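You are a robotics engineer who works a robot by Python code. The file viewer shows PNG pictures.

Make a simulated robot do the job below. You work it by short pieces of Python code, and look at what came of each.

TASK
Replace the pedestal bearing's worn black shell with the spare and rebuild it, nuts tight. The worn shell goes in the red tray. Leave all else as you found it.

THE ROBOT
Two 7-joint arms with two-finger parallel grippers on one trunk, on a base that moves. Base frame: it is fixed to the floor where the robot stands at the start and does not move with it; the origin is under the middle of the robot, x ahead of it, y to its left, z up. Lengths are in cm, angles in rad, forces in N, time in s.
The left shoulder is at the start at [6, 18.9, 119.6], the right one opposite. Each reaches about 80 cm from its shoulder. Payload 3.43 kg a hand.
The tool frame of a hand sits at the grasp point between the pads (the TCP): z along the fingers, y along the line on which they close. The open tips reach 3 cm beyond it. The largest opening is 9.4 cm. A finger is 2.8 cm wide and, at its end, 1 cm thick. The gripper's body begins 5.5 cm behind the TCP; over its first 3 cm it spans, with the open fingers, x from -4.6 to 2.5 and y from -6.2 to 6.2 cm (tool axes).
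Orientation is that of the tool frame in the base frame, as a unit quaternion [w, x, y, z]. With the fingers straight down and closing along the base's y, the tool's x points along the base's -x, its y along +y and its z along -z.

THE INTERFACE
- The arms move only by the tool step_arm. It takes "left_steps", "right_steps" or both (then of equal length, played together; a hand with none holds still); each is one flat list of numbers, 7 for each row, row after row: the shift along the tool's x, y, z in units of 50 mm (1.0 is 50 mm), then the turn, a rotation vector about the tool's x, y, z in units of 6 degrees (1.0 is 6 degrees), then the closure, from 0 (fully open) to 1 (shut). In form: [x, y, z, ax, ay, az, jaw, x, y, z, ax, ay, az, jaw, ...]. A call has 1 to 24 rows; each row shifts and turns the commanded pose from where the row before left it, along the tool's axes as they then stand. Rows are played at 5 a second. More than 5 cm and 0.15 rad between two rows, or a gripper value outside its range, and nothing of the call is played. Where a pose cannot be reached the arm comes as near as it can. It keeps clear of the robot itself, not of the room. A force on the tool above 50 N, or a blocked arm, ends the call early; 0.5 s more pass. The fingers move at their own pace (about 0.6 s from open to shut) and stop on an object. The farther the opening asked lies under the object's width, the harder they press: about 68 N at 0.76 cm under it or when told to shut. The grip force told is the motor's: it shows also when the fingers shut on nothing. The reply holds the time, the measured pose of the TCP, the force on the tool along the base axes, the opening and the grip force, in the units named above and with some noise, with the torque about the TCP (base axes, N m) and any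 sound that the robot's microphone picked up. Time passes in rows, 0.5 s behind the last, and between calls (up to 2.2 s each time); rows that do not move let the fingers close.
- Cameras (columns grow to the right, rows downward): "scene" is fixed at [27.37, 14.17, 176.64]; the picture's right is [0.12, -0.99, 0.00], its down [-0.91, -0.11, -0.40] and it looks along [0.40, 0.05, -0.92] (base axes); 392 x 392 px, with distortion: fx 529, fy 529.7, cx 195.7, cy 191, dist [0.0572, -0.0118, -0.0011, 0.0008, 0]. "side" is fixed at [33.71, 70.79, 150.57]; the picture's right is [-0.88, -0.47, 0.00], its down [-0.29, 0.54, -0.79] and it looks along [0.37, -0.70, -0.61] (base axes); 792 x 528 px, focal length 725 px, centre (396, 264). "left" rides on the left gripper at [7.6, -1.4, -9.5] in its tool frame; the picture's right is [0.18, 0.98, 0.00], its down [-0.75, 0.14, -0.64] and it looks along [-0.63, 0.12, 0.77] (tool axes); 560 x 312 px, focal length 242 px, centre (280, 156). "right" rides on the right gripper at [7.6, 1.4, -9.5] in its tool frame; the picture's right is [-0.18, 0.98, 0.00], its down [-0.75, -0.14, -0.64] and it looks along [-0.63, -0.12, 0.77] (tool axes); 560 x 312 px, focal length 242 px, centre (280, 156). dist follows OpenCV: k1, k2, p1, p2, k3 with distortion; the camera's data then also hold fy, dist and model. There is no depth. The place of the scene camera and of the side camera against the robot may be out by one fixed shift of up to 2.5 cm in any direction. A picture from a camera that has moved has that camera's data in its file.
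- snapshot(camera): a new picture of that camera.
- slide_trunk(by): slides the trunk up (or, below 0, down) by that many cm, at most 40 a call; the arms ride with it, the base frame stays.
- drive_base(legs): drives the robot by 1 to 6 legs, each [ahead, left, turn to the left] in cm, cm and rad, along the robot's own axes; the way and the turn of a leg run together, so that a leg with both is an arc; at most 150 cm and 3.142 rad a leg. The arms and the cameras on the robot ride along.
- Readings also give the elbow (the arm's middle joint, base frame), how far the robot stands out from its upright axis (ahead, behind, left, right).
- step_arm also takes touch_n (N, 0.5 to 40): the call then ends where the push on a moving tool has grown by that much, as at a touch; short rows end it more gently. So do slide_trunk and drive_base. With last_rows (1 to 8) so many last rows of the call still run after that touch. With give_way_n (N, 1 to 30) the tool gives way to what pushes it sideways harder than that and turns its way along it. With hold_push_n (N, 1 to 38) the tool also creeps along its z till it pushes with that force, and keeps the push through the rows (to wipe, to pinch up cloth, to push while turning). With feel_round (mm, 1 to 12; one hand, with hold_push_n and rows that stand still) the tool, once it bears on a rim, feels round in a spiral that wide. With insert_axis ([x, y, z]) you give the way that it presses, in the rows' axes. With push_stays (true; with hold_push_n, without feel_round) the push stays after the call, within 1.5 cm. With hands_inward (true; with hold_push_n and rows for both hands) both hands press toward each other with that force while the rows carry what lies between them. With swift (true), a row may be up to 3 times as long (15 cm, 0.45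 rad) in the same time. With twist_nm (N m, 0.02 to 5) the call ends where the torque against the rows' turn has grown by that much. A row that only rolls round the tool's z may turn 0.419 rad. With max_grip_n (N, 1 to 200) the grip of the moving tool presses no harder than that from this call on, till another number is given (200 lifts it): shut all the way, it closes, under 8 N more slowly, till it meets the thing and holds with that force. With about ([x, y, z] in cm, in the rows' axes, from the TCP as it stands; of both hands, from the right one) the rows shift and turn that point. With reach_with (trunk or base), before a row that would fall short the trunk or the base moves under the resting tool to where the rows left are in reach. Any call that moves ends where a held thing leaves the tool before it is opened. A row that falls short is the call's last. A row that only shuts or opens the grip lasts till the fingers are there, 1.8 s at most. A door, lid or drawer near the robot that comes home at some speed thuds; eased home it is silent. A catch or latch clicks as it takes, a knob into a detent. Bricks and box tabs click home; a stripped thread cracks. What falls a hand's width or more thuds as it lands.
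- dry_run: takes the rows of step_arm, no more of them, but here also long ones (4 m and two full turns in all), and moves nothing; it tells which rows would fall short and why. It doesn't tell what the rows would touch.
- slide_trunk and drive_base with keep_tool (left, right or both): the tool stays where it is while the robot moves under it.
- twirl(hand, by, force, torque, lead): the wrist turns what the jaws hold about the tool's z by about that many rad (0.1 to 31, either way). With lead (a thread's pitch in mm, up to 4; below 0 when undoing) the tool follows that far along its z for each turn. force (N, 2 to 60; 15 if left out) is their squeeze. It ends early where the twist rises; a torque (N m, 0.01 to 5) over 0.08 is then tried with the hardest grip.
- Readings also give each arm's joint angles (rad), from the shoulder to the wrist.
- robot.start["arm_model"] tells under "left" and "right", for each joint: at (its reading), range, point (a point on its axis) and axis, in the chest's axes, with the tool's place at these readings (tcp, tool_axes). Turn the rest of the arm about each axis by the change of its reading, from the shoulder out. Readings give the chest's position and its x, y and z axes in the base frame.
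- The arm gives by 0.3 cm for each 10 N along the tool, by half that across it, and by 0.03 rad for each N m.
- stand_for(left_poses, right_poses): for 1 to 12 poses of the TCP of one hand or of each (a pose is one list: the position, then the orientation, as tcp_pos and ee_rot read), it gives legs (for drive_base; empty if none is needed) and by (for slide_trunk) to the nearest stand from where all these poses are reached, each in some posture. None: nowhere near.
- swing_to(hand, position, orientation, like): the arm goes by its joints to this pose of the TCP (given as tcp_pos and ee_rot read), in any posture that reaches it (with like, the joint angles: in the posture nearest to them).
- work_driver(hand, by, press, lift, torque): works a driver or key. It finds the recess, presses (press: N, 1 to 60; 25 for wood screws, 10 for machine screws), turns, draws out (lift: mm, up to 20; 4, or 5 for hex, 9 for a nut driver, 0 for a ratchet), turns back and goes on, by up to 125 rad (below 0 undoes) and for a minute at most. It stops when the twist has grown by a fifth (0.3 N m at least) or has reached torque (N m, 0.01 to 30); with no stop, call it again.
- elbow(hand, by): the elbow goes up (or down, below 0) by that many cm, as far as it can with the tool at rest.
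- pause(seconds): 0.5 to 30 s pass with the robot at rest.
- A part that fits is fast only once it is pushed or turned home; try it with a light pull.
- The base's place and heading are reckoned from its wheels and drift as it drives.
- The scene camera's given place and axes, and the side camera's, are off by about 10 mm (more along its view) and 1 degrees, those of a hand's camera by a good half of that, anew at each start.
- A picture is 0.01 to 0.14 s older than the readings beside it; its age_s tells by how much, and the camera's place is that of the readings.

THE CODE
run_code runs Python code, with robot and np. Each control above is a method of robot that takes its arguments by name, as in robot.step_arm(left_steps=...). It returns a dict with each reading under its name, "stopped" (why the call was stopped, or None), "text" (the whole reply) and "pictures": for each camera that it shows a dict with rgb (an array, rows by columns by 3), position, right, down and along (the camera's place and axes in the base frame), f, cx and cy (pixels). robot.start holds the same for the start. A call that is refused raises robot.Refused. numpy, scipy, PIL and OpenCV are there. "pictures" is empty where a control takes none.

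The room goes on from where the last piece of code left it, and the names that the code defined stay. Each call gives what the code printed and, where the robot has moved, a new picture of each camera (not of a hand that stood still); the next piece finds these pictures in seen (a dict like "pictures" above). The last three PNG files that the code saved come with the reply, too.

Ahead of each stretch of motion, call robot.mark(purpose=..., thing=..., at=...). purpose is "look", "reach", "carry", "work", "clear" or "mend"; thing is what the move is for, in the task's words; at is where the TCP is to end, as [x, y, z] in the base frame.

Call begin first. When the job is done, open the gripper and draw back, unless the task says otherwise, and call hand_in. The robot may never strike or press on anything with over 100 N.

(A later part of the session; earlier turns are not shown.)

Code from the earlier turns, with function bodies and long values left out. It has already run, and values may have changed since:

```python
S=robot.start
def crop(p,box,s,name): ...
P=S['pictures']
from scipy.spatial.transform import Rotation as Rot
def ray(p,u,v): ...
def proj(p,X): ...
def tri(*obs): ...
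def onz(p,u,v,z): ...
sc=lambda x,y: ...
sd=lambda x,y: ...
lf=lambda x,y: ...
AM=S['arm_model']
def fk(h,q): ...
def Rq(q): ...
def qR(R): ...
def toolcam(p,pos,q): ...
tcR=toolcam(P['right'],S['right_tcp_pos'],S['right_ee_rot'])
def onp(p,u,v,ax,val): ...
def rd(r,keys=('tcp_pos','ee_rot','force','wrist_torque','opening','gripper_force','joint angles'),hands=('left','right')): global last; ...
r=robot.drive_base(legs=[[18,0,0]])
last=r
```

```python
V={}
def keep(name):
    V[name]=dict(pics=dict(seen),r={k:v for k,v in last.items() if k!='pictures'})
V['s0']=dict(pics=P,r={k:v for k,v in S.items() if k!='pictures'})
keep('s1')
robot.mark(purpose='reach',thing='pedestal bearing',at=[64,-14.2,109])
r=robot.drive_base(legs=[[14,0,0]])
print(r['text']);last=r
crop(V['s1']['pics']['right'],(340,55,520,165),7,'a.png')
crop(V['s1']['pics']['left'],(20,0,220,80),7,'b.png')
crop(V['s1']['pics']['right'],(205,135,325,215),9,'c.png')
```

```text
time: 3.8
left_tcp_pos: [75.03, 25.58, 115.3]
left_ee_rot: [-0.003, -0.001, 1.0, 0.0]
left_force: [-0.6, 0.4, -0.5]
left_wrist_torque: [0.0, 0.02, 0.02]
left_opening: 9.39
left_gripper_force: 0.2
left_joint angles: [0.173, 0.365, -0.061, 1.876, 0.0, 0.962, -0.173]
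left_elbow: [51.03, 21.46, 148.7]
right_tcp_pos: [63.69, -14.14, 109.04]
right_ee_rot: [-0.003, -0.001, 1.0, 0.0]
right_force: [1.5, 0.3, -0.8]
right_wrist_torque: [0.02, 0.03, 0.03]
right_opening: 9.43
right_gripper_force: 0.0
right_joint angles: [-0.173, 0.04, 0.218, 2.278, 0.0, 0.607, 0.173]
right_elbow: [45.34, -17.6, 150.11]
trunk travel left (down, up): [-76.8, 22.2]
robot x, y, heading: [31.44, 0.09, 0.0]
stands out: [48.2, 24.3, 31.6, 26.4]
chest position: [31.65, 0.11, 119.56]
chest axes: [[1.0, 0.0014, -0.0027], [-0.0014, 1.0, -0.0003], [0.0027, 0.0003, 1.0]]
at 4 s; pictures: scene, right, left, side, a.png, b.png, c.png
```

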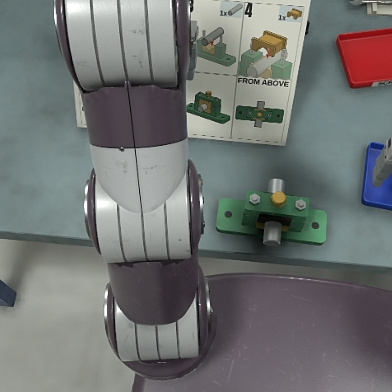

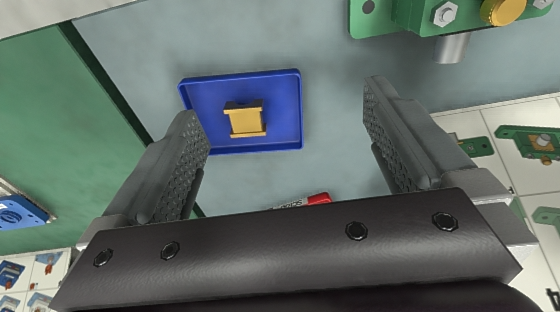

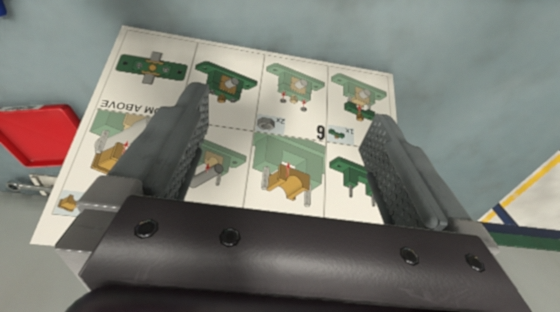

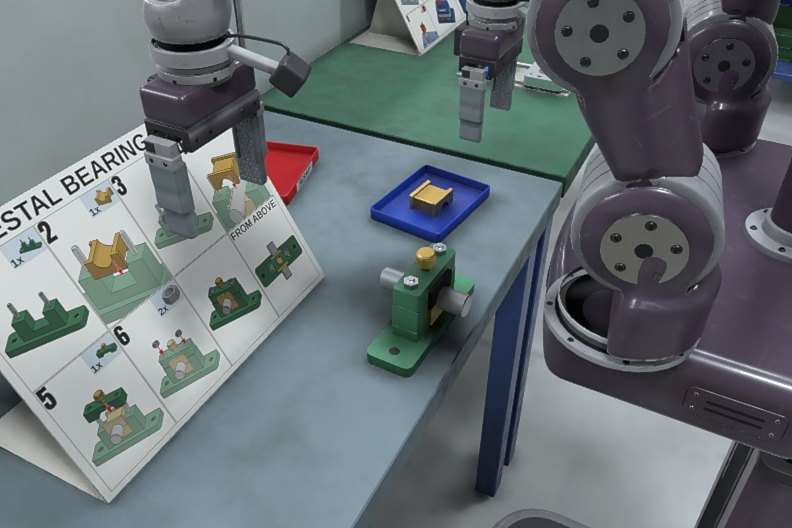

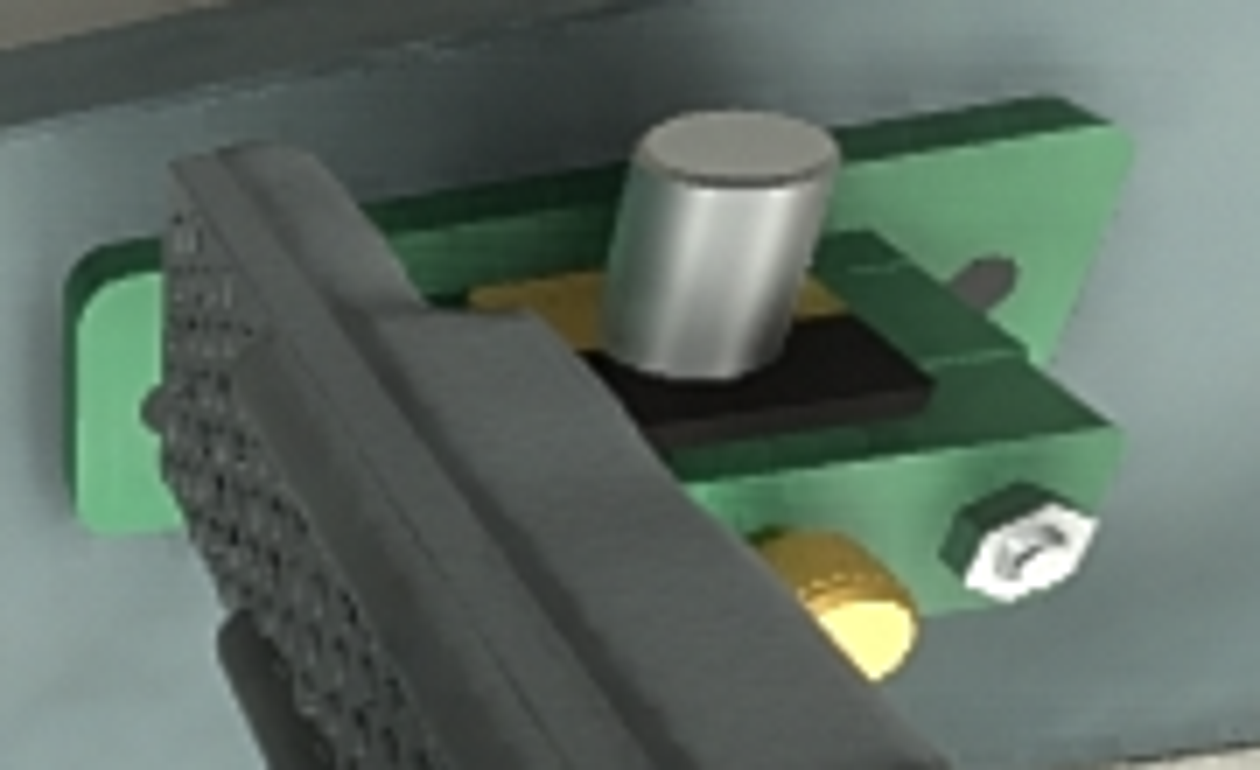

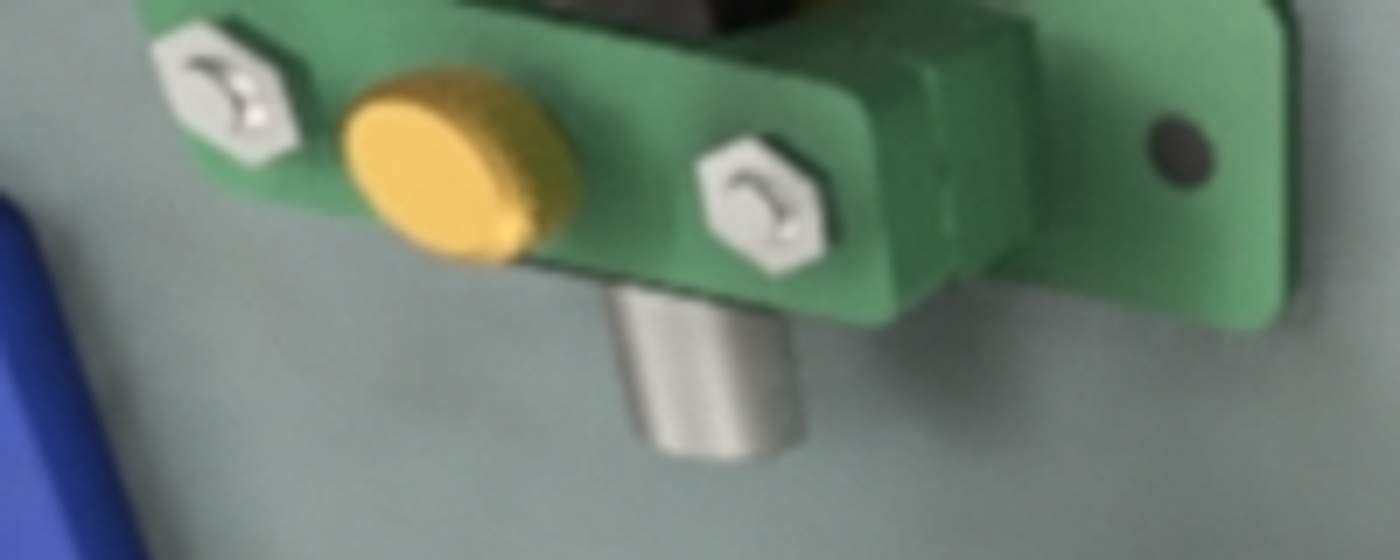

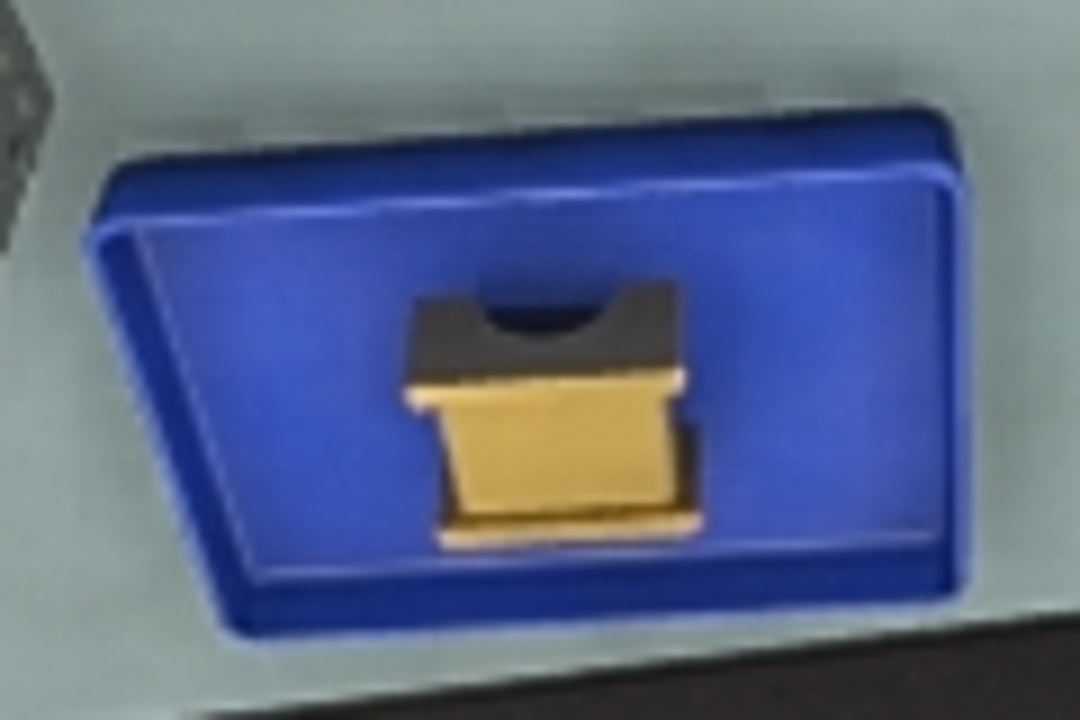

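```python
keep('s2')
crop(V['s2']['pics']['right'],(340,0,560,80),6,'a.png')
crop(V['s2']['pics']['right'],(170,60,310,165),8,'b.png')
crop(V['s2']['pics']['left'],(0,10,200,250),5,'c.png')
```

```text
at 4 s; pictures: a.png, b.png, c.png
```

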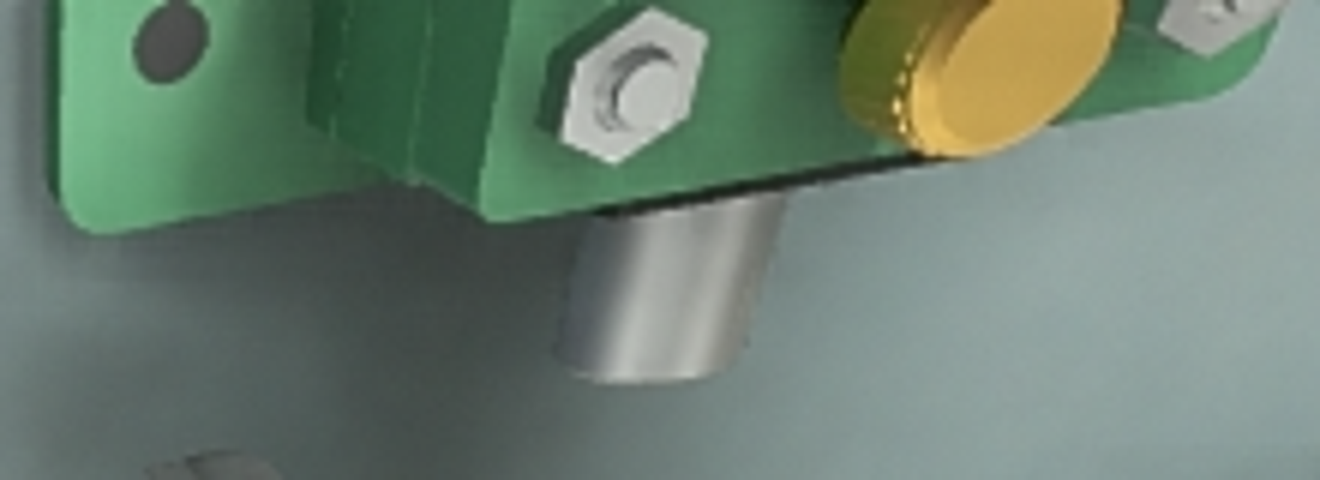

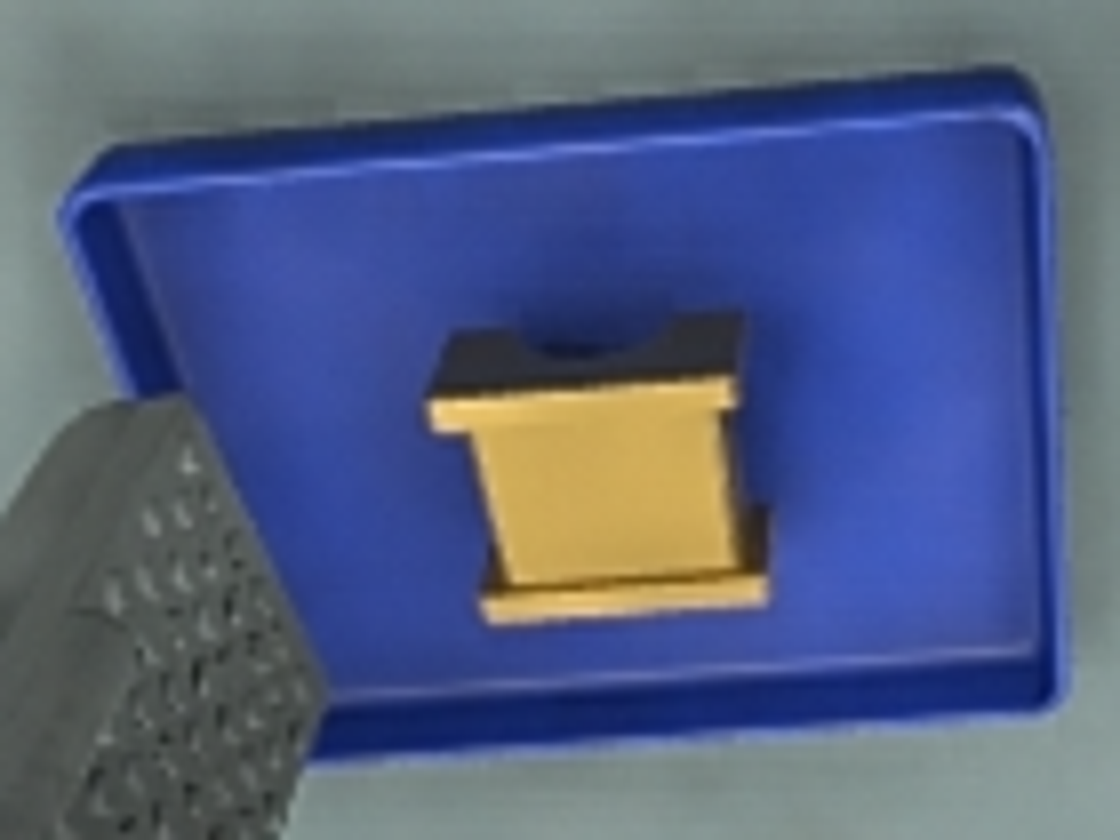

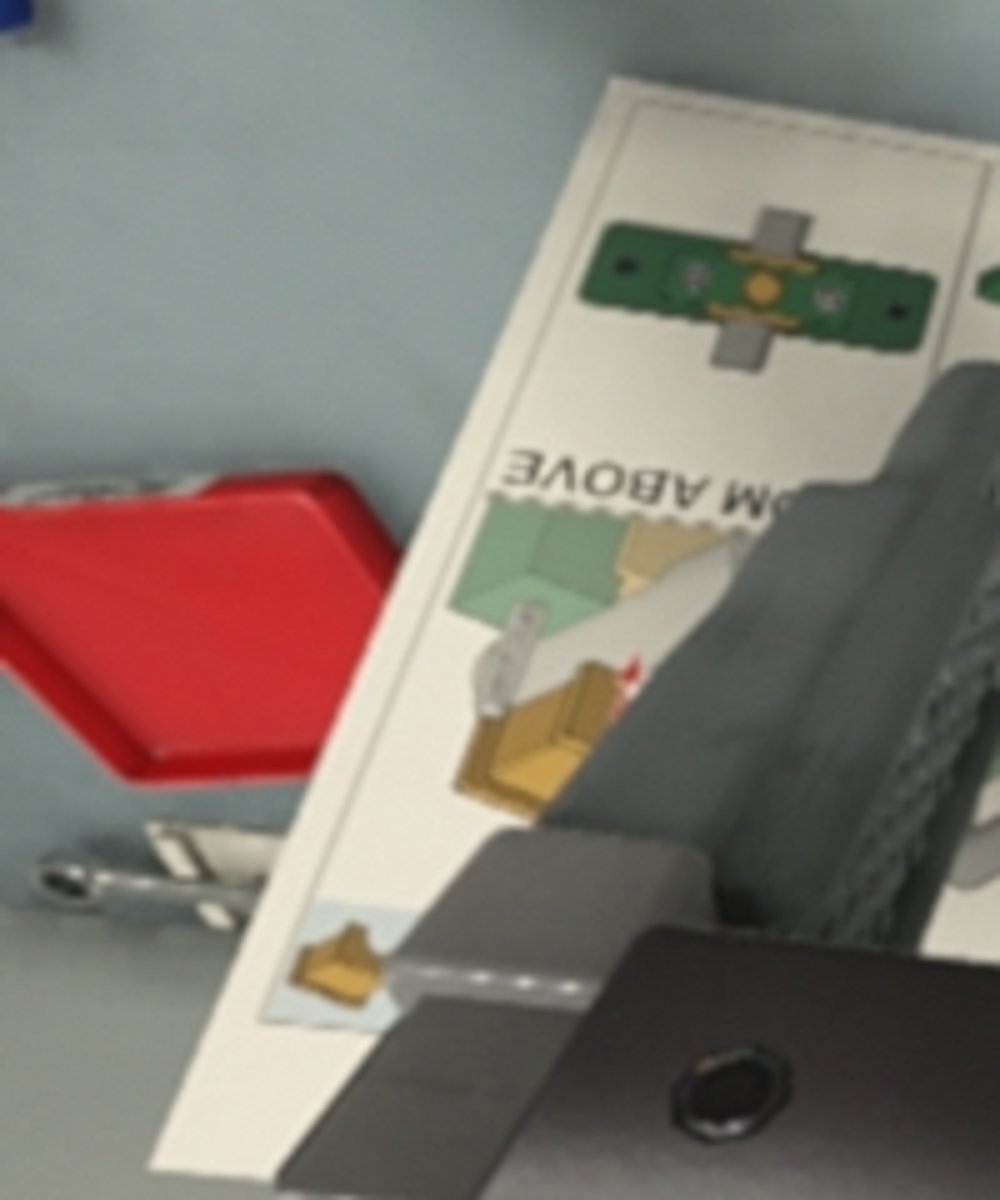

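```python
for n in('s0','s1','s2'):
  for h in('left','right'):
    c=toolcam(V[n]['pics'][h],V[n]['r'][h+'_tcp_pos'],V[n]['r'][h+'_ee_rot']);print(n,h,c['position'],c['along'],c['right'])
for i in range(4):
    r=robot.snapshot(camera='right');p=r['pictures']['right'];print(p['position'],p['along'],p['right'],r.get('right_tcp_pos'),r.get('time'))
print(r['text'])
```

```text
s0 left [ 7.647 -1.275 -9.595] [-0.632  0.121  0.766] [ 0.187  0.982 -0.001]
s0 right [ 7.599  1.43  -9.615] [-0.631 -0.117  0.767] [-0.184  0.983 -0.001]
s1 left [ 7.647 -1.43  -9.554] [-0.633  0.117  0.765] [0.183 0.983 0.001]
s1 right [ 7.578  1.32  -9.595] [-0.633 -0.117  0.766] [-0.183  0.983 -0.   ]
s2 left [ 7.649 -1.425 -9.394] [-0.633  0.117  0.765] [0.183 0.983 0.002]
s2 right [ 7.664  1.495 -9.414] [-0.633 -0.12   0.765] [-0.187  0.982 -0.   ]
[ 56.08 -12.66 118.5 ] [ 0.628 -0.119 -0.769] [ 0.185  0.983 -0.001] None None
[ 56.08 -12.66 118.5 ] [ 0.628 -0.119 -0.769] [ 0.185  0.983 -0.001] None None
[ 56.08 -12.66 118.5 ] [ 0.628 -0.119 -0.769] [ 0.185  0.983 -0.001] None None
[ 56.08 -12.66 118.5 ] [ 0.628 -0.119 -0.769] [ 0.185  0.983 -0.001] None None
taken
at 4 s; pictures: none, as the robot has not moved
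```

```python
for n in('s0','s1','s2'):
  for h in('left','right'):
    p=V[n]['pics'][h];print(n,h,p['position'],p['along'],p['right'])
from scipy.optimize import least_squares
OBS=[]  # view, cam, name, u, v, sigma
def ob(view,cam,x0,y0,s,sig=0.5,**pts):
    for n,(x,y) in pts.items(): OBS.append((view,cam,n,x0+x/s,y0+y/s,sig))
ob('s0','scene',205,165,9,0.4,nutL=(448,303),nutR=(862,356),knob=(667,292),holeL=(210,445),holeR=(993,545),shaft=(602,702))
ob('s0','side',350,150,5,0.4,nutL=(305,653),nutR=(448,485),knob=(380,512),holeL=(222,1005),shaft=(583,777))
ob('s0','side',350,150,5,0.7,spFL=(297,228),spFR=(392,149),spNR=(516,193),spNL=(428,274))
ob('s0','left',0,70,6,0.6,nutR=(608,453),holeR=(622,262),shaft=(810,197))
ob('s1','right',340,55,7,0.4,nutL=(1031,551),shaft=(737,146))
ob('s1','left',20,0,7,0.4,nutL=(763,205),nutR=(227,94),knob=(434,181),holeL=(1181,152))
ob('s1','right',205,135,9,0.5,spNR=(405,388),spNL=(685,368),spFR=(441,549),spFL=(702,529))
ob('s2','right',340,0,6,0.3,nutR=(634,86),holeR=(171,42))
ob('s2','right',170,60,8,0.4,spNR=(426,401),spNL=(735,375),spFR=(488,625),spFL=(768,601),spNRb=(451,334),spNLb=(745,312))
ob('s1','right',205,135,9,0.6,spNRb=(419,298),spNLb=(682,281))
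ob('s0','side',350,150,5,0.8,spNLb=(430,338))
ob('s0','scene',0,0,1,0.7,boardR=(286,146),boardL=(78,127))
ob('s0','side',0,80,3,0.7,boardR=(975,592),boardL=(326,1268),boardTR=(642,10))
ob('s2','left',0,10,5,0.7,boardR=(613,75),boardTR=(149,1168))
ob('s2','left',0,0,1,1,boardL=(393,73))
ob('s1','left',0,0,1,1,boardR=(141,109))
CAMS=['right','left','scene','side']
def corr(p,c6,b3=None,n6=None):
    A=np.array([p['right'],p['down'],p['along']],float).T
    U,_,Vt=np.linalg.svd(A);A=U@Vt
    pos=np.array(p['position'])+A@c6[:3];A=A@Rot.from_rotvec(c6[3:]).as_matrix()
    if b3 is not None:
        Rz=Rot.from_rotvec([0,0,b3[2]]).as_matrix();o=np.array([10.,0,0])
        pos=o+Rz@(pos-o)+[b3[0],b3[1],0];A=Rz@A
    if n6 is not None:
        pos=pos+n6[:3];A=Rot.from_rotvec(n6[3:]).as_matrix()@A
    q=dict(p);q.update(position=pos,right=A[:,0],down=A[:,1],along=A[:,2]);return q
EXTRA=[]
def BA(verbose=True):
    global CC,PT,BO,NO
    cnt={}
    for o in OBS: cnt[o[2]]=cnt.get(o[2],0)+1
    names=[n for n in cnt if cnt[n]>1];obs=[o for o in OBS if o[2] in names]
    hv=sorted({(o[0],o[1]) for o in obs if o[1] in('left','right')})
    X0=[tri(*[(V[o[0]]['pics'][o[1]],o[3],o[4]) for o in obs if o[2]==n])[0] for n in names]
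    def un(x):
        cc={c:x[6*i:6*i+6] for i,c in enumerate(CAMS)};bo={'s0':x[24:27],'s1':x[27:30]}
        no={k:x[30+6*i:36+6*i] for i,k in enumerate(hv)};k=30+6*len(hv)
        return cc,bo,no,{n:x[k+3*i:k+3*i+3] for i,n in enumerate(names)}
    def res(x):
        cc,bo,no,pt=un(x);cache={};R=[]
        for v,c,n,u,w,s in obs:
            if (v,c) not in cache: cache[v,c]=corr(V[v]['pics'][c],cc[c],bo.get(v) if c in('left','right') else None,no.get((v,c)))
            R+=list((proj(cache[v,c],pt[n])-[u,w])/s)
        for c in CAMS: R+=list(cc[c]/([.35]*3+[.008]*3 if c in('left','right') else [1.5]*3+[.015]*3))
        for b in bo.values(): R+=list(b/[.3,.3,.004])
        for n in no.values(): R+=list(n/([.04]*3+[.001]*3))
        for f in EXTRA: R+=list(f(cc,pt))
        return np.array(R)
    x0=np.r_[np.zeros(30+6*len(hv)),np.ravel(X0)]
    s=least_squares(res,x0,x_scale='jac');CC,BO,NO,PT=un(s.x)
    sd_=un(np.sqrt(np.diag(np.linalg.inv(s.jac.T@s.jac))))
    if verbose:
        for c in CAMS:print(c,CC[c],sd_[0][c])
        print(BO)
        for n in names:print(n,PT[n],sd_[3][n])
        e=s.fun[:2*len(obs)].reshape(-1,2)
        print('cost',s.cost,[(o[:3],np.round(x*o[5],1).tolist()) for o,x in zip(obs,e) if np.abs(x).max()>2])
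EXTRA.append(lambda cc,pt:[(pt['nutL'][2]-pt['nutR'][2])/.02,(pt['holeL'][2]-pt['holeR'][2])/.02,(pt['boardL'][2]-pt['boardR'][2])/.05,*((pt['nutL']+pt['nutR']-pt['holeL']-pt['holeR'])[:2]/.05)])
BA()
```

```text
s0 left [ 35.84  24.   124.88] [ 0.63   0.12  -0.767] [-0.185  0.983  0.002]
s0 right [ 24.42 -12.87 118.62] [ 0.63  -0.117 -0.768] [0.184 0.983 0.   ]
s1 left [ 53.88  24.13 124.77] [ 0.628  0.117 -0.769] [-0.183  0.983  0.   ]
s1 right [ 42.44 -12.85 118.61] [ 0.628 -0.117 -0.769] [ 0.182  0.983 -0.001]
s2 left [ 67.44  24.14 124.74] [ 0.628  0.118 -0.769] [-0.185  0.983 -0.001]
s2 right [ 56.08 -12.66 118.5 ] [ 0.628 -0.119 -0.769] [ 0.185  0.983 -0.001]
right [ 0.358  0.12  -0.003 -0.004  0.001  0.002] [0.295 0.275 0.265 0.005 0.005 0.005]
left [-0.219 -0.105 -0.007  0.002 -0.006  0.001] [0.285 0.274 0.264 0.005 0.005 0.005]
scene [ 0.573  0.898 -1.172  0.011 -0.006  0.001] [0.63  0.58  0.591 0.006 0.006 0.005]
side [ 1.316  0.353  1.171  0.005  0.007 -0.005] [0.532 0.535 0.633 0.005 0.005 0.005]
{'s0': array([-0.232, -0.071,  0.001]), 's1': array([-0.111, -0.076,  0.001])}
nutL [62.818  8.45  95.296] [0.272 0.277 0.336]
nutR [62.675  0.706 95.298] [0.273 0.284 0.335]
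knob [62.823  4.569 96.93 ] [0.273 0.286 0.346]
holeL [62.877 12.492 86.967] [0.276 0.28  0.394]
holeR [62.601 -3.348 86.966] [0.283 0.295 0.395]
shaft [56.91   4.64  90.842] [0.276 0.282 0.361]
spFL [ 76.581 -18.28   88.446] [0.353 0.352 0.442]
spFR [ 75.883 -23.589  88.773] [0.369 0.389 0.463]
spNR [ 71.171 -23.153  88.707] [0.339 0.378 0.455]
spNL [ 71.762 -17.764  88.54 ] [0.326 0.341 0.433]
spNRb [ 71.216 -23.164  86.103] [0.383 0.393 0.577]
spNLb [ 71.706 -17.738  86.204] [0.329 0.346 0.457]
boardR [79.17   2.701 85.655] [0.325 0.327 0.432]
boardL [78.58  44.375 85.664] [0.364 0.424 0.432]
boardTR [ 94.687   2.482 111.307] [1.031 0.862 0.625]
cost 9.816170935290735 []
at 4 s; pictures: none, as the robot has not moved
```

```python
def cam(v,c):
    return corr(V[v]['pics'][c],CC[c],BO.get(v) if c in('left','right') else None,NO.get((v,c)))
def hexfit(c,x0,y0,s,pts,z):
    Q=np.array([onz(c,x0+x/s,y0+y/s,z) for x,y in pts]);m=Q.mean(0);d=Q-m
    a=np.arctan2(d[:,1],d[:,0]);ph=np.angle(np.exp(6j*a).mean())/6
    print('centre',m,'AF',np.linalg.norm(d,axis=1).mean()*np.sqrt(3),'corner deg',np.degrees(ph),np.degrees(a))
hexfit(cam('s2','right'),340,0,6,[(652,6),(709,39),(691,118),(614,165),(559,135),(577,55)],95.3)
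hexfit(cam('s1','left'),20,0,7,[(203,18),(275,70),(302,143),(252,168),(177,117),(151,44)],95.3)
hexfit(cam('s1','left'),20,0,7,[(750,135),(820,182),(830,250),(777,276),(706,229),(695,160)],95.3)
from scipy.spatial.transform import Slerp
R0=Rq([0,0,1,0])
def RD(yaw=0,tilt=0):
    # yaw: deg, CCW from above; tilt: deg, fingers lean toward +x
    return Rot.from_euler('y',-tilt,degrees=True).as_matrix()@Rot.from_euler('z',yaw,degrees=True).as_matrix()@R0
def yawof(R):
    M=R@R0.T;return np.degrees(np.arctan2(M[1,0],M[0,0]))
def meas(h,r=None):
    r=r or last;return np.array(r[h+'_tcp_pos']),Rq(r[h+'_ee_rot'])
CMD={h:[*meas(h),0.] for h in('left','right')}
J=lambda op:float(np.clip(1-op/9.4,0,1))
def plan(h,wps,R=None,jaw=None,v=15,w=60,n=None,ease=True,rspan=(0,1),jspan=(0,1),rad=3):
    p0,Ra,j0=CMD[h];R=Ra if R is None else R;jaw=j0 if jaw is None else jaw
    W=[p0]+[np.array(x,float) for x in wps];pts=[W[0]]
    for a,b,c in zip(W,W[1:],W[2:]):
        la,lc=np.linalg.norm(a-b),np.linalg.norm(c-b);k=min(rad,la/2,lc/2)
        A,C=b+(a-b)/la*k,b+(c-b)/lc*k
        pts+=[(1-t)**2*A+2*t*(1-t)*b+t*t*C for t in np.linspace(0,1,9)]
    pts=np.array(pts+[W[-1]]);L=np.r_[0,np.cumsum(np.linalg.norm(np.diff(pts,axis=0),axis=1)+1e-9)]
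    rv=Rot.from_matrix(Ra.T@R).as_rotvec()
    n=n or int(min(24,max(1,np.ceil(5*max(L[-1]/v,np.degrees(np.linalg.norm(rv))/w/(rspan[1]-rspan[0]))))))
    t=np.arange(1,n+1)/n;s=t-0.6*np.sin(2*np.pi*t)/(2*np.pi) if ease else t
    fr=lambda x,sp:np.clip((x-sp[0])/(sp[1]-sp[0]),0,1)
    return [(np.array([np.interp(x*L[-1],L,pts[:,k]) for k in range(3)]),Ra@Rot.from_rotvec(rv*fr(x,rspan)).as_matrix(),j0+(jaw-j0)*fr(x,jspan)) for x in s]
def rows(h,poses):
    p,R,_=CMD[h];out=[]
    for q,Q,j in poses:
        out+=[*(R.T@(q-p)/5),*(np.degrees(Rot.from_matrix(R.T@Q).as_rotvec())/6),float(np.clip(j,0,1))];p,R=q,Q
    return [float(x) for x in out]
def show(r,hands):
    global last
    last=r
    print('t',r['time'],'stopped:',r['stopped'])
    for h in hands:
        p,R=meas(h,r)
        print(' ',h,p,'cmd',CMD[h][0],'yaw %.1f'%yawof(R),'z',R[:,2],'F',r[h+'_force'],'T',r[h+'_wrist_torque'],'op',r[h+'_opening'],r[h+'_gripper_force'],'q',r[h+'_joint angles'],'chest',r['chest position'])
    ex=[l for l in r['text'].split('\n') if not l.startswith(('left_','right_','time','trunk travel','robot x','stands out','chest '))]
    if ex:print('  >>',ex)
def run(dry=False,kw=None,**hp):
    a={h+'_steps':rows(h,p) for h,p in hp.items()}
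    if dry: print(robot.dry_run(**a)['text']);return
    r=robot.step_arm(**a,**(kw or {}))
    for h,p in hp.items():
        CMD[h]=list(p[-1])
        if r['stopped']: CMD[h][:2]=meas(h,r)
    show(r,hp.keys());return r
def mark(p,t,at): robot.mark(purpose=p,thing=t,at=[round(float(x),1) for x in at])
for yw in(0,60,-60,120): run(dry=True,right=plan('right',[[62.7,0.7,97.6]],RD(yw),w=25))
run(dry=True,right=plan('right',[[62.8,8.5,97.6]],RD(0),w=25))
for tl in(10,15,20,25):run(dry=True,right=plan('right',[[100,-15,90]],RD(0,tl),w=25))
run(dry=True,left=plan('left',[[62.8,4.6,98.5]],RD(0),w=25))
```

```text
centre [62.693  0.7   95.3  ] AF 1.749373548307751 corner deg -2.5826837053161698 [ 179.365  115.976   58.341   -1.815  -64.16  -123.201]
centre [62.665  0.728 95.3  ] AF 1.738044418375022 corner deg -1.4458654325487874 [ 176.891  119.532   59.677   -1.82   -62.02  -120.941]
centre [62.824  8.446 95.3  ] AF 1.8184320087111223 corner deg -0.03202865070496383 [ 179.396  118.804   62.464   -0.019  -62.209 -118.616]
every row is in reach
every row is in reach
every row is in reach
every row is in reach
every row is in reach
right hand would fall short: row 14 (row 14: joint 6 at its end (1 is at the shoulder); short by 0.7 cm and 0.0 rad; no clear posture reaches the last pose from here; it does with the base 10.0 cm ahead and 0.0 to the left; it does with the tool turned by [0.0, -0.262, 0.0] rad about the base axes; with reach_with the robot looks for a place from which the rows are in reach)
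every row is in reach
every row is in reach
every row is in reach
every row is in reach
at 4 s; pictures: scene, side
```

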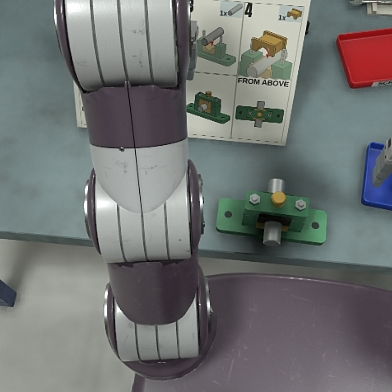

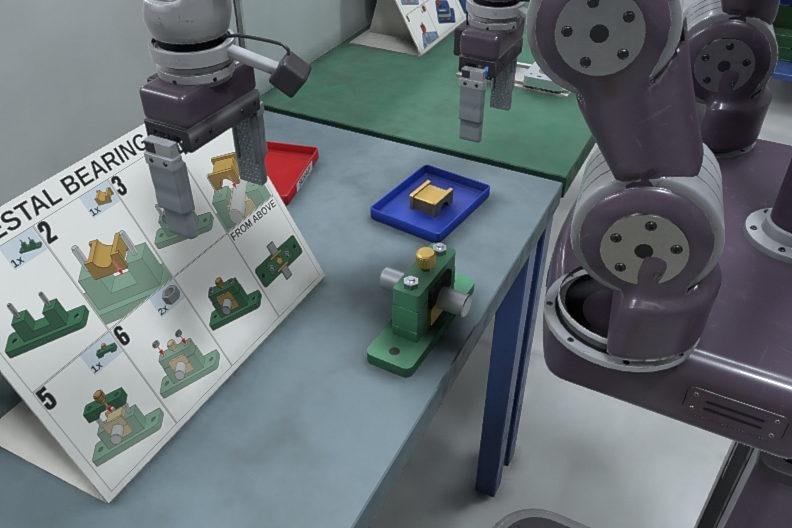

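```python
CMD['right'][0]=np.array([63.66,-14.12,109.02]);CMD['left'][0]=np.array([75.03,25.56,115.25])
mark('reach','right nut',[62.7,0.7,97.6])
r=run(right=plan('right',[[61.8,-1.5,104.5]],RD(10),J(6)))
```

```text
t 6.0 stopped: None
  right [ 61.34  -1.65 104.55] cmd [ 61.8  -1.5 104.5] yaw 9.9 z [ 0.002 -0.002 -1.   ] F [-0.5, 0.3, -0.5] T [-0.03, 0.01, 0.0] op 5.99 0.1 q [-0.625, 0.202, 0.284, 2.168, -0.009, 0.487, 0.461] chest [31.62, 0.25, 119.64]
  >> ["right joints allow a turn about the tool's z of: [2.443, -3.316]"]
at 6 s; pictures: scene, right, side
```

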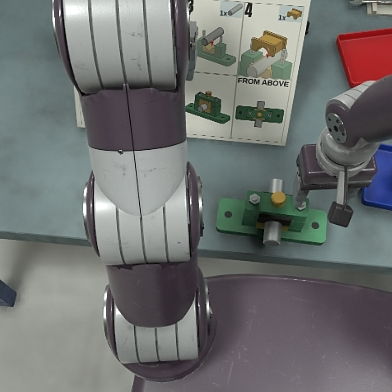

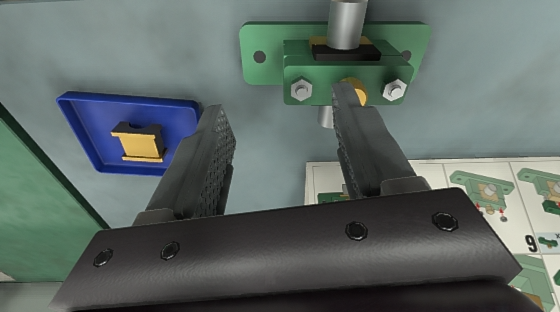

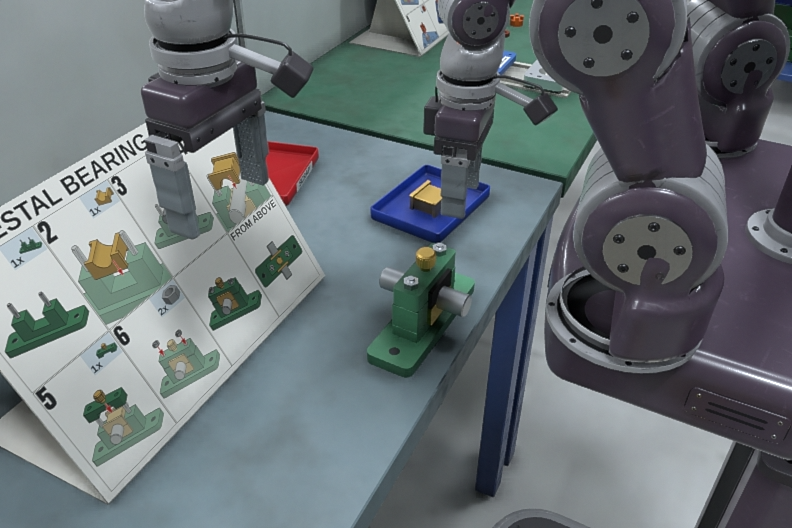

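```python
keep('a1')
TC={}
for h in('left','right'):
    cs=[toolcam(V[n]['pics'][h],V[n]['r'][h+'_tcp_pos'],V[n]['r'][h+'_ee_rot']) for n in('s0','s1','s2')]
    A=np.mean([np.array([c['right'],c['down'],c['along']]).T for c in cs],0);U,_,Vt=np.linalg.svd(A)
    TC[h]=(np.array([7.62,1.41 if h=='right' else -1.41,-9.52]),U@Vt)
def tcp_from(p,h):
    A=np.array([p['right'],p['down'],p['along']]).T;R=A@TC[h][1].T;return p['position']-R@TC[h][0],R
p,R=tcp_from(seen['right'],'right');print(p,yawof(R),R[:,2])
print(fk('right',last['right_joint angles'])[0],fk('right',V['s2']['r']['right_joint angles'])[0],last['chest axes'],last['robot x, y, heading'])
crop(seen['right'],(230,0,440,135),6,'a.png')
crop(seen['right'],(95,110,180,175),12,'b.png')
crop(seen['right'],(180,70,370,190),7,'c.png')
```

```text
[ 61.461  -1.406 104.618] 9.941784752022375 [-0.003 -0.004 -1.   ]
[ 29.787  -1.76  -14.728] [ 31.744 -14.387 -10.364] [[1.0, 0.0015, -0.0011], [-0.0015, 1.0, -0.0006], [0.0011, 0.0006, 1.0]] [31.42, 0.09, 0.0]
at 6 s; pictures: a.png, b.png, c.png
```

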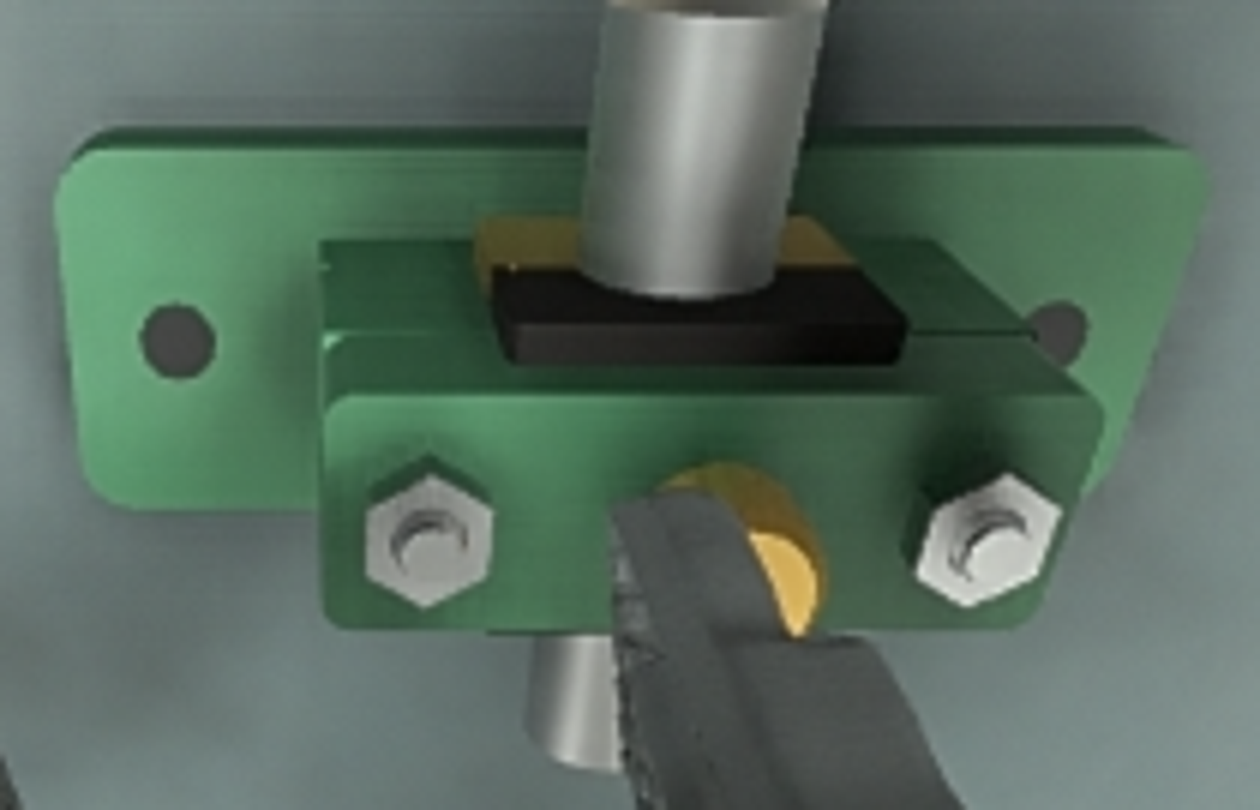

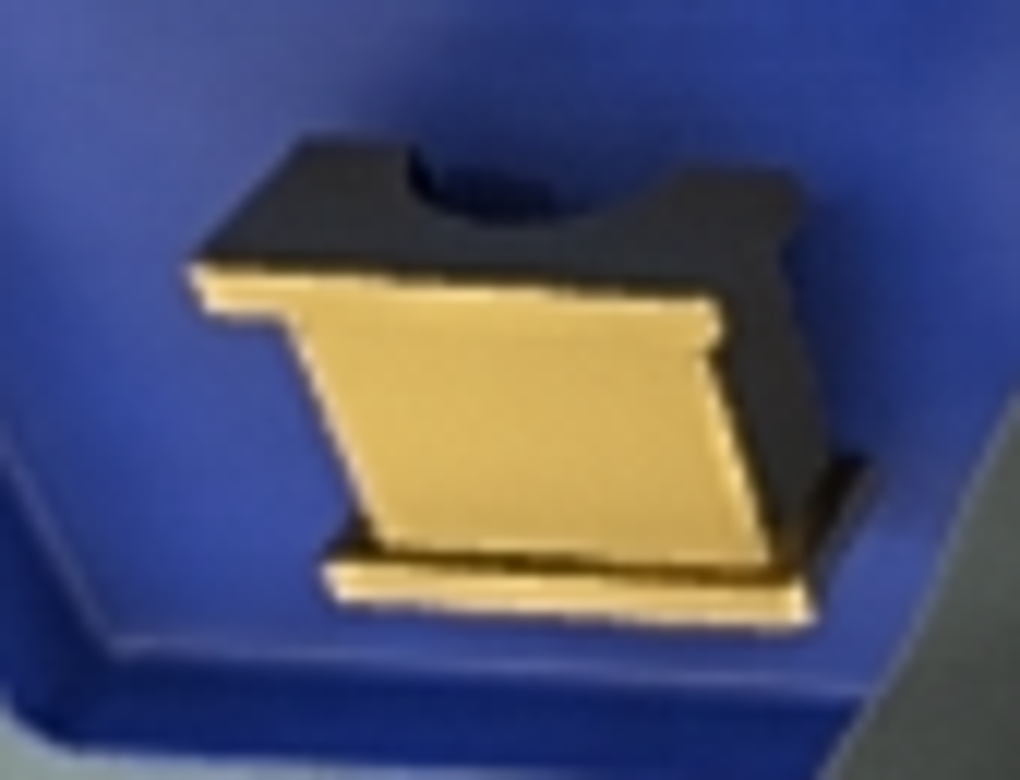

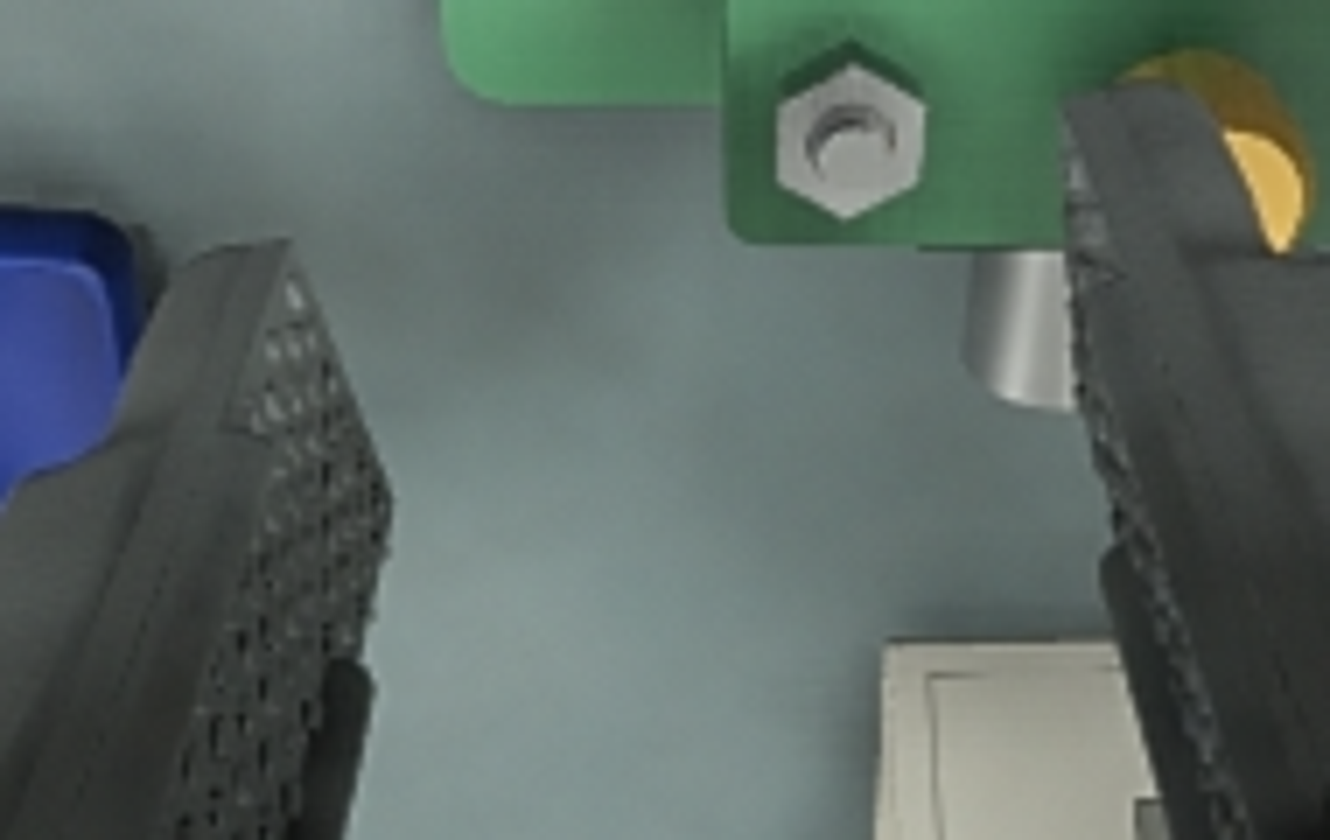

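```python
ob('a1','right',230,0,6,0.3,nutR=(429,541),nutL=(988,541),holeR=(178,341))
ob('a1','right',95,110,12,0.4,spNR=(183,262),spNL=(715,299),spFR=(335,602),spFL=(817,628),spNRb=(305,137),spNLb=(790,172))
ob('a1','right',180,70,7,0.5,boardR=(885,645))
FING=[] # hand, opening, side(+1/-1), near(+1/-1), u, v, sig
for sd_,nr,x,y in[(1,1,853,84),(1,-1,850,215),(-1,1,340,179),(-1,-1,392,285)]:FING.append(('right',9.43,sd_,nr,80+x/3,50+y/3,.5 if nr>0 else 1))
for sd_,nr,x,y in[(1,1,1061,101),(-1,1,289,239),(-1,-1,393,500)]:FING.append(('right',5.99,sd_,nr,180+x/7,70+y/7,.4 if nr>0 else 1))
def tcam(h,c6=None):
    A=TC[h][1];return corr(dict(position=TC[h][0],right=A[:,0],down=A[:,1],along=A[:,2],f=241.5,cx=280,cy=156),CC[h] if c6 is None else c6)
def fres(cc,pt):
    c=tcam('right',cc['right'])
    def f(z):
        xf,zf,dy=z;R=[(xf-1.32)/.08,(zf-2.9)/.08,dy/.05]
        for h,op,s,nr,u,v,sg in FING:
            R+=list((proj(c,[nr*xf+.03,s*(op/2+dy),zf-(.08 if nr>0 else 0)])-[u,v])/sg)
        return np.array(R)
    z=np.array([1.32,2.9,0]);r0=f(z);Jm=np.array([(f(z+e*.01)-r0)/.01 for e in np.eye(3)]).T
    dz=np.linalg.lstsq(Jm,-r0,rcond=None)[0];fres.z=z+dz;return r0+Jm@dz
EXTRA.append(fres)
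def fuse(v,h):
    # mean of the two noisy pose readings
    p=dict(V[v]['pics'][h])
    if p.get('fused'):return
    a,Ra=tcp_from(p,h);b,Rb=meas(h,V[v]['r']);R=Rot.from_matrix([Ra,Rb]).mean().as_matrix();t=(a+b)/2;A=R@TC[h][1]
    p.update(position=t+R@TC[h][0],right=A[:,0],down=A[:,1],along=A[:,2],fused=True,tcp=t,R=R);V[v]['pics']=dict(V[v]['pics']);V[v]['pics'][h]=p
for v in('s0','s1','s2'):
    for h in('left','right'):fuse(v,h)
fuse('a1','right')
BA();print(fres.z)
```

```text
right [ 0.105  0.265  0.32  -0.005 -0.006  0.003] [0.051 0.074 0.126 0.004 0.003 0.002]
left [-0.581 -0.042  0.214  0.    -0.007 -0.   ] [0.212 0.196 0.181 0.004 0.004 0.004]
scene [ 0.851  0.99  -1.421  0.014 -0.005  0.001] [0.549 0.533 0.48  0.006 0.006 0.004]
side [ 1.619 -0.093  1.264  0.002  0.003 -0.003] [0.394 0.44  0.5   0.004 0.004 0.004]
{'s0': array([-0.414,  0.033,  0.001]), 's1': array([-0.214, -0.034,  0.001])}
nutL [63.121  8.015 95.016] [0.101 0.083 0.17 ]
nutR [62.994  0.236 95.021] [0.095 0.058 0.17 ]
knob [63.123  4.13  96.675] [0.109 0.104 0.195]
holeL [63.19  12.098 86.669] [0.109 0.103 0.205]
holeR [62.912 -3.859 86.669] [0.105 0.066 0.205]
shaft [57.183  4.209 90.549] [0.098 0.081 0.192]
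spFL [ 77.152 -18.935  87.899] [0.185 0.116 0.242]
spFR [ 76.443 -24.353  88.19 ] [0.192 0.143 0.255]
spNR [ 71.616 -23.883  88.152] [0.16  0.131 0.246]
spNL [ 72.256 -18.393  87.985] [0.154 0.104 0.233]
spNRb [ 71.631 -23.886  85.572] [0.174 0.144 0.28 ]
spNLb [ 72.147 -18.388  85.655] [0.16  0.112 0.25 ]
boardR [79.626  2.26  85.387] [0.181 0.112 0.232]
boardL [79.009 44.162 85.4  ] [0.233 0.281 0.236]
boardTR [ 94.834   2.327 111.377] [0.933 0.82  0.52 ]
cost 20.386248800156725 []
[1.357 2.887 0.072]
at 6 s; pictures: none, as the robot has not moved
```

```python
def now(h):
    a,Ra=tcp_from(seen[h],h);b,Rb=meas(h);return (a+b)/2,Rot.from_matrix([Ra,Rb]).mean().as_matrix()
CMD['right'][0]=V['a1']['pics']['right']['tcp'].copy()
mark('reach','right nut',[63.0,0.2,97.4])
r=run(right=plan('right',[[62.95,0.2,101.8],[63.0,0.24,99.6]],RD(58),J(2.9),rspan=(0,.8),jspan=(0,.6)))
```

```text
Traceback (most recent call last):
  File "code16", line 5, in <module>
    r=run(right=plan('right',[[62.95,0.2,101.8],[63.0,0.24,99.6]],RD(58),J(2.9),rspan=(0,.8),jspan=(0,.6)))
  File "code12", line 51, in run
    r=robot.step_arm(**a,**(kw or {}))
Refused: row 2 steps farther than a row can; nothing moved
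at 6 s; pictures: scene, side
```

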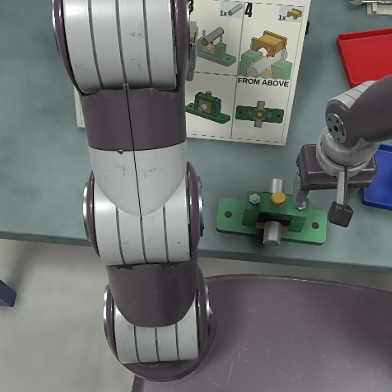

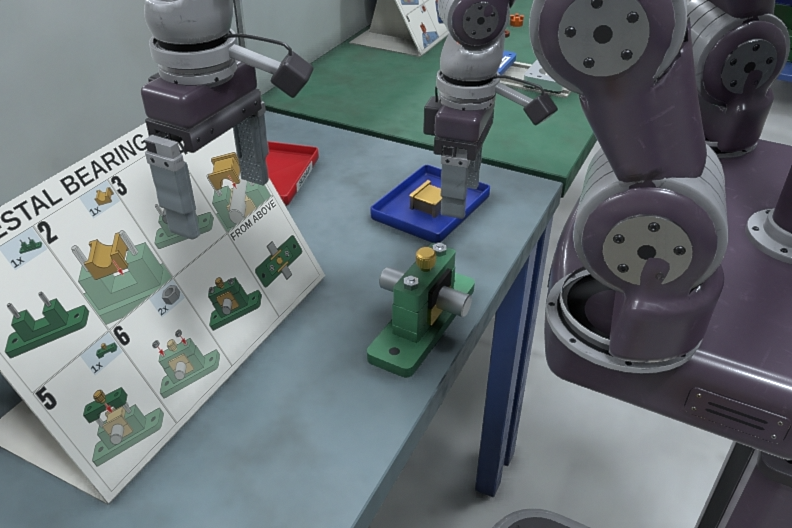

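```python
keep('a2');print(tcp_from(seen['right'],'right')[0]);fuse('a2','right')
c=cam('a2','right')
for n in('nutR','nutL','holeR','knob'):print(n,proj(c,PT[n]))
crop(seen['right'],(220,30,380,170),8,'a.png')
crop(seen['right'],(0,0,560,250),2,'b.png')
```

```text
[ 61.461  -1.406 104.618]
nutR [301.713  90.499]
nutL [394.709  90.514]
holeR [259.781  57.086]
knob [352.513 100.539]
at 6 s; pictures: a.png, b.png
```

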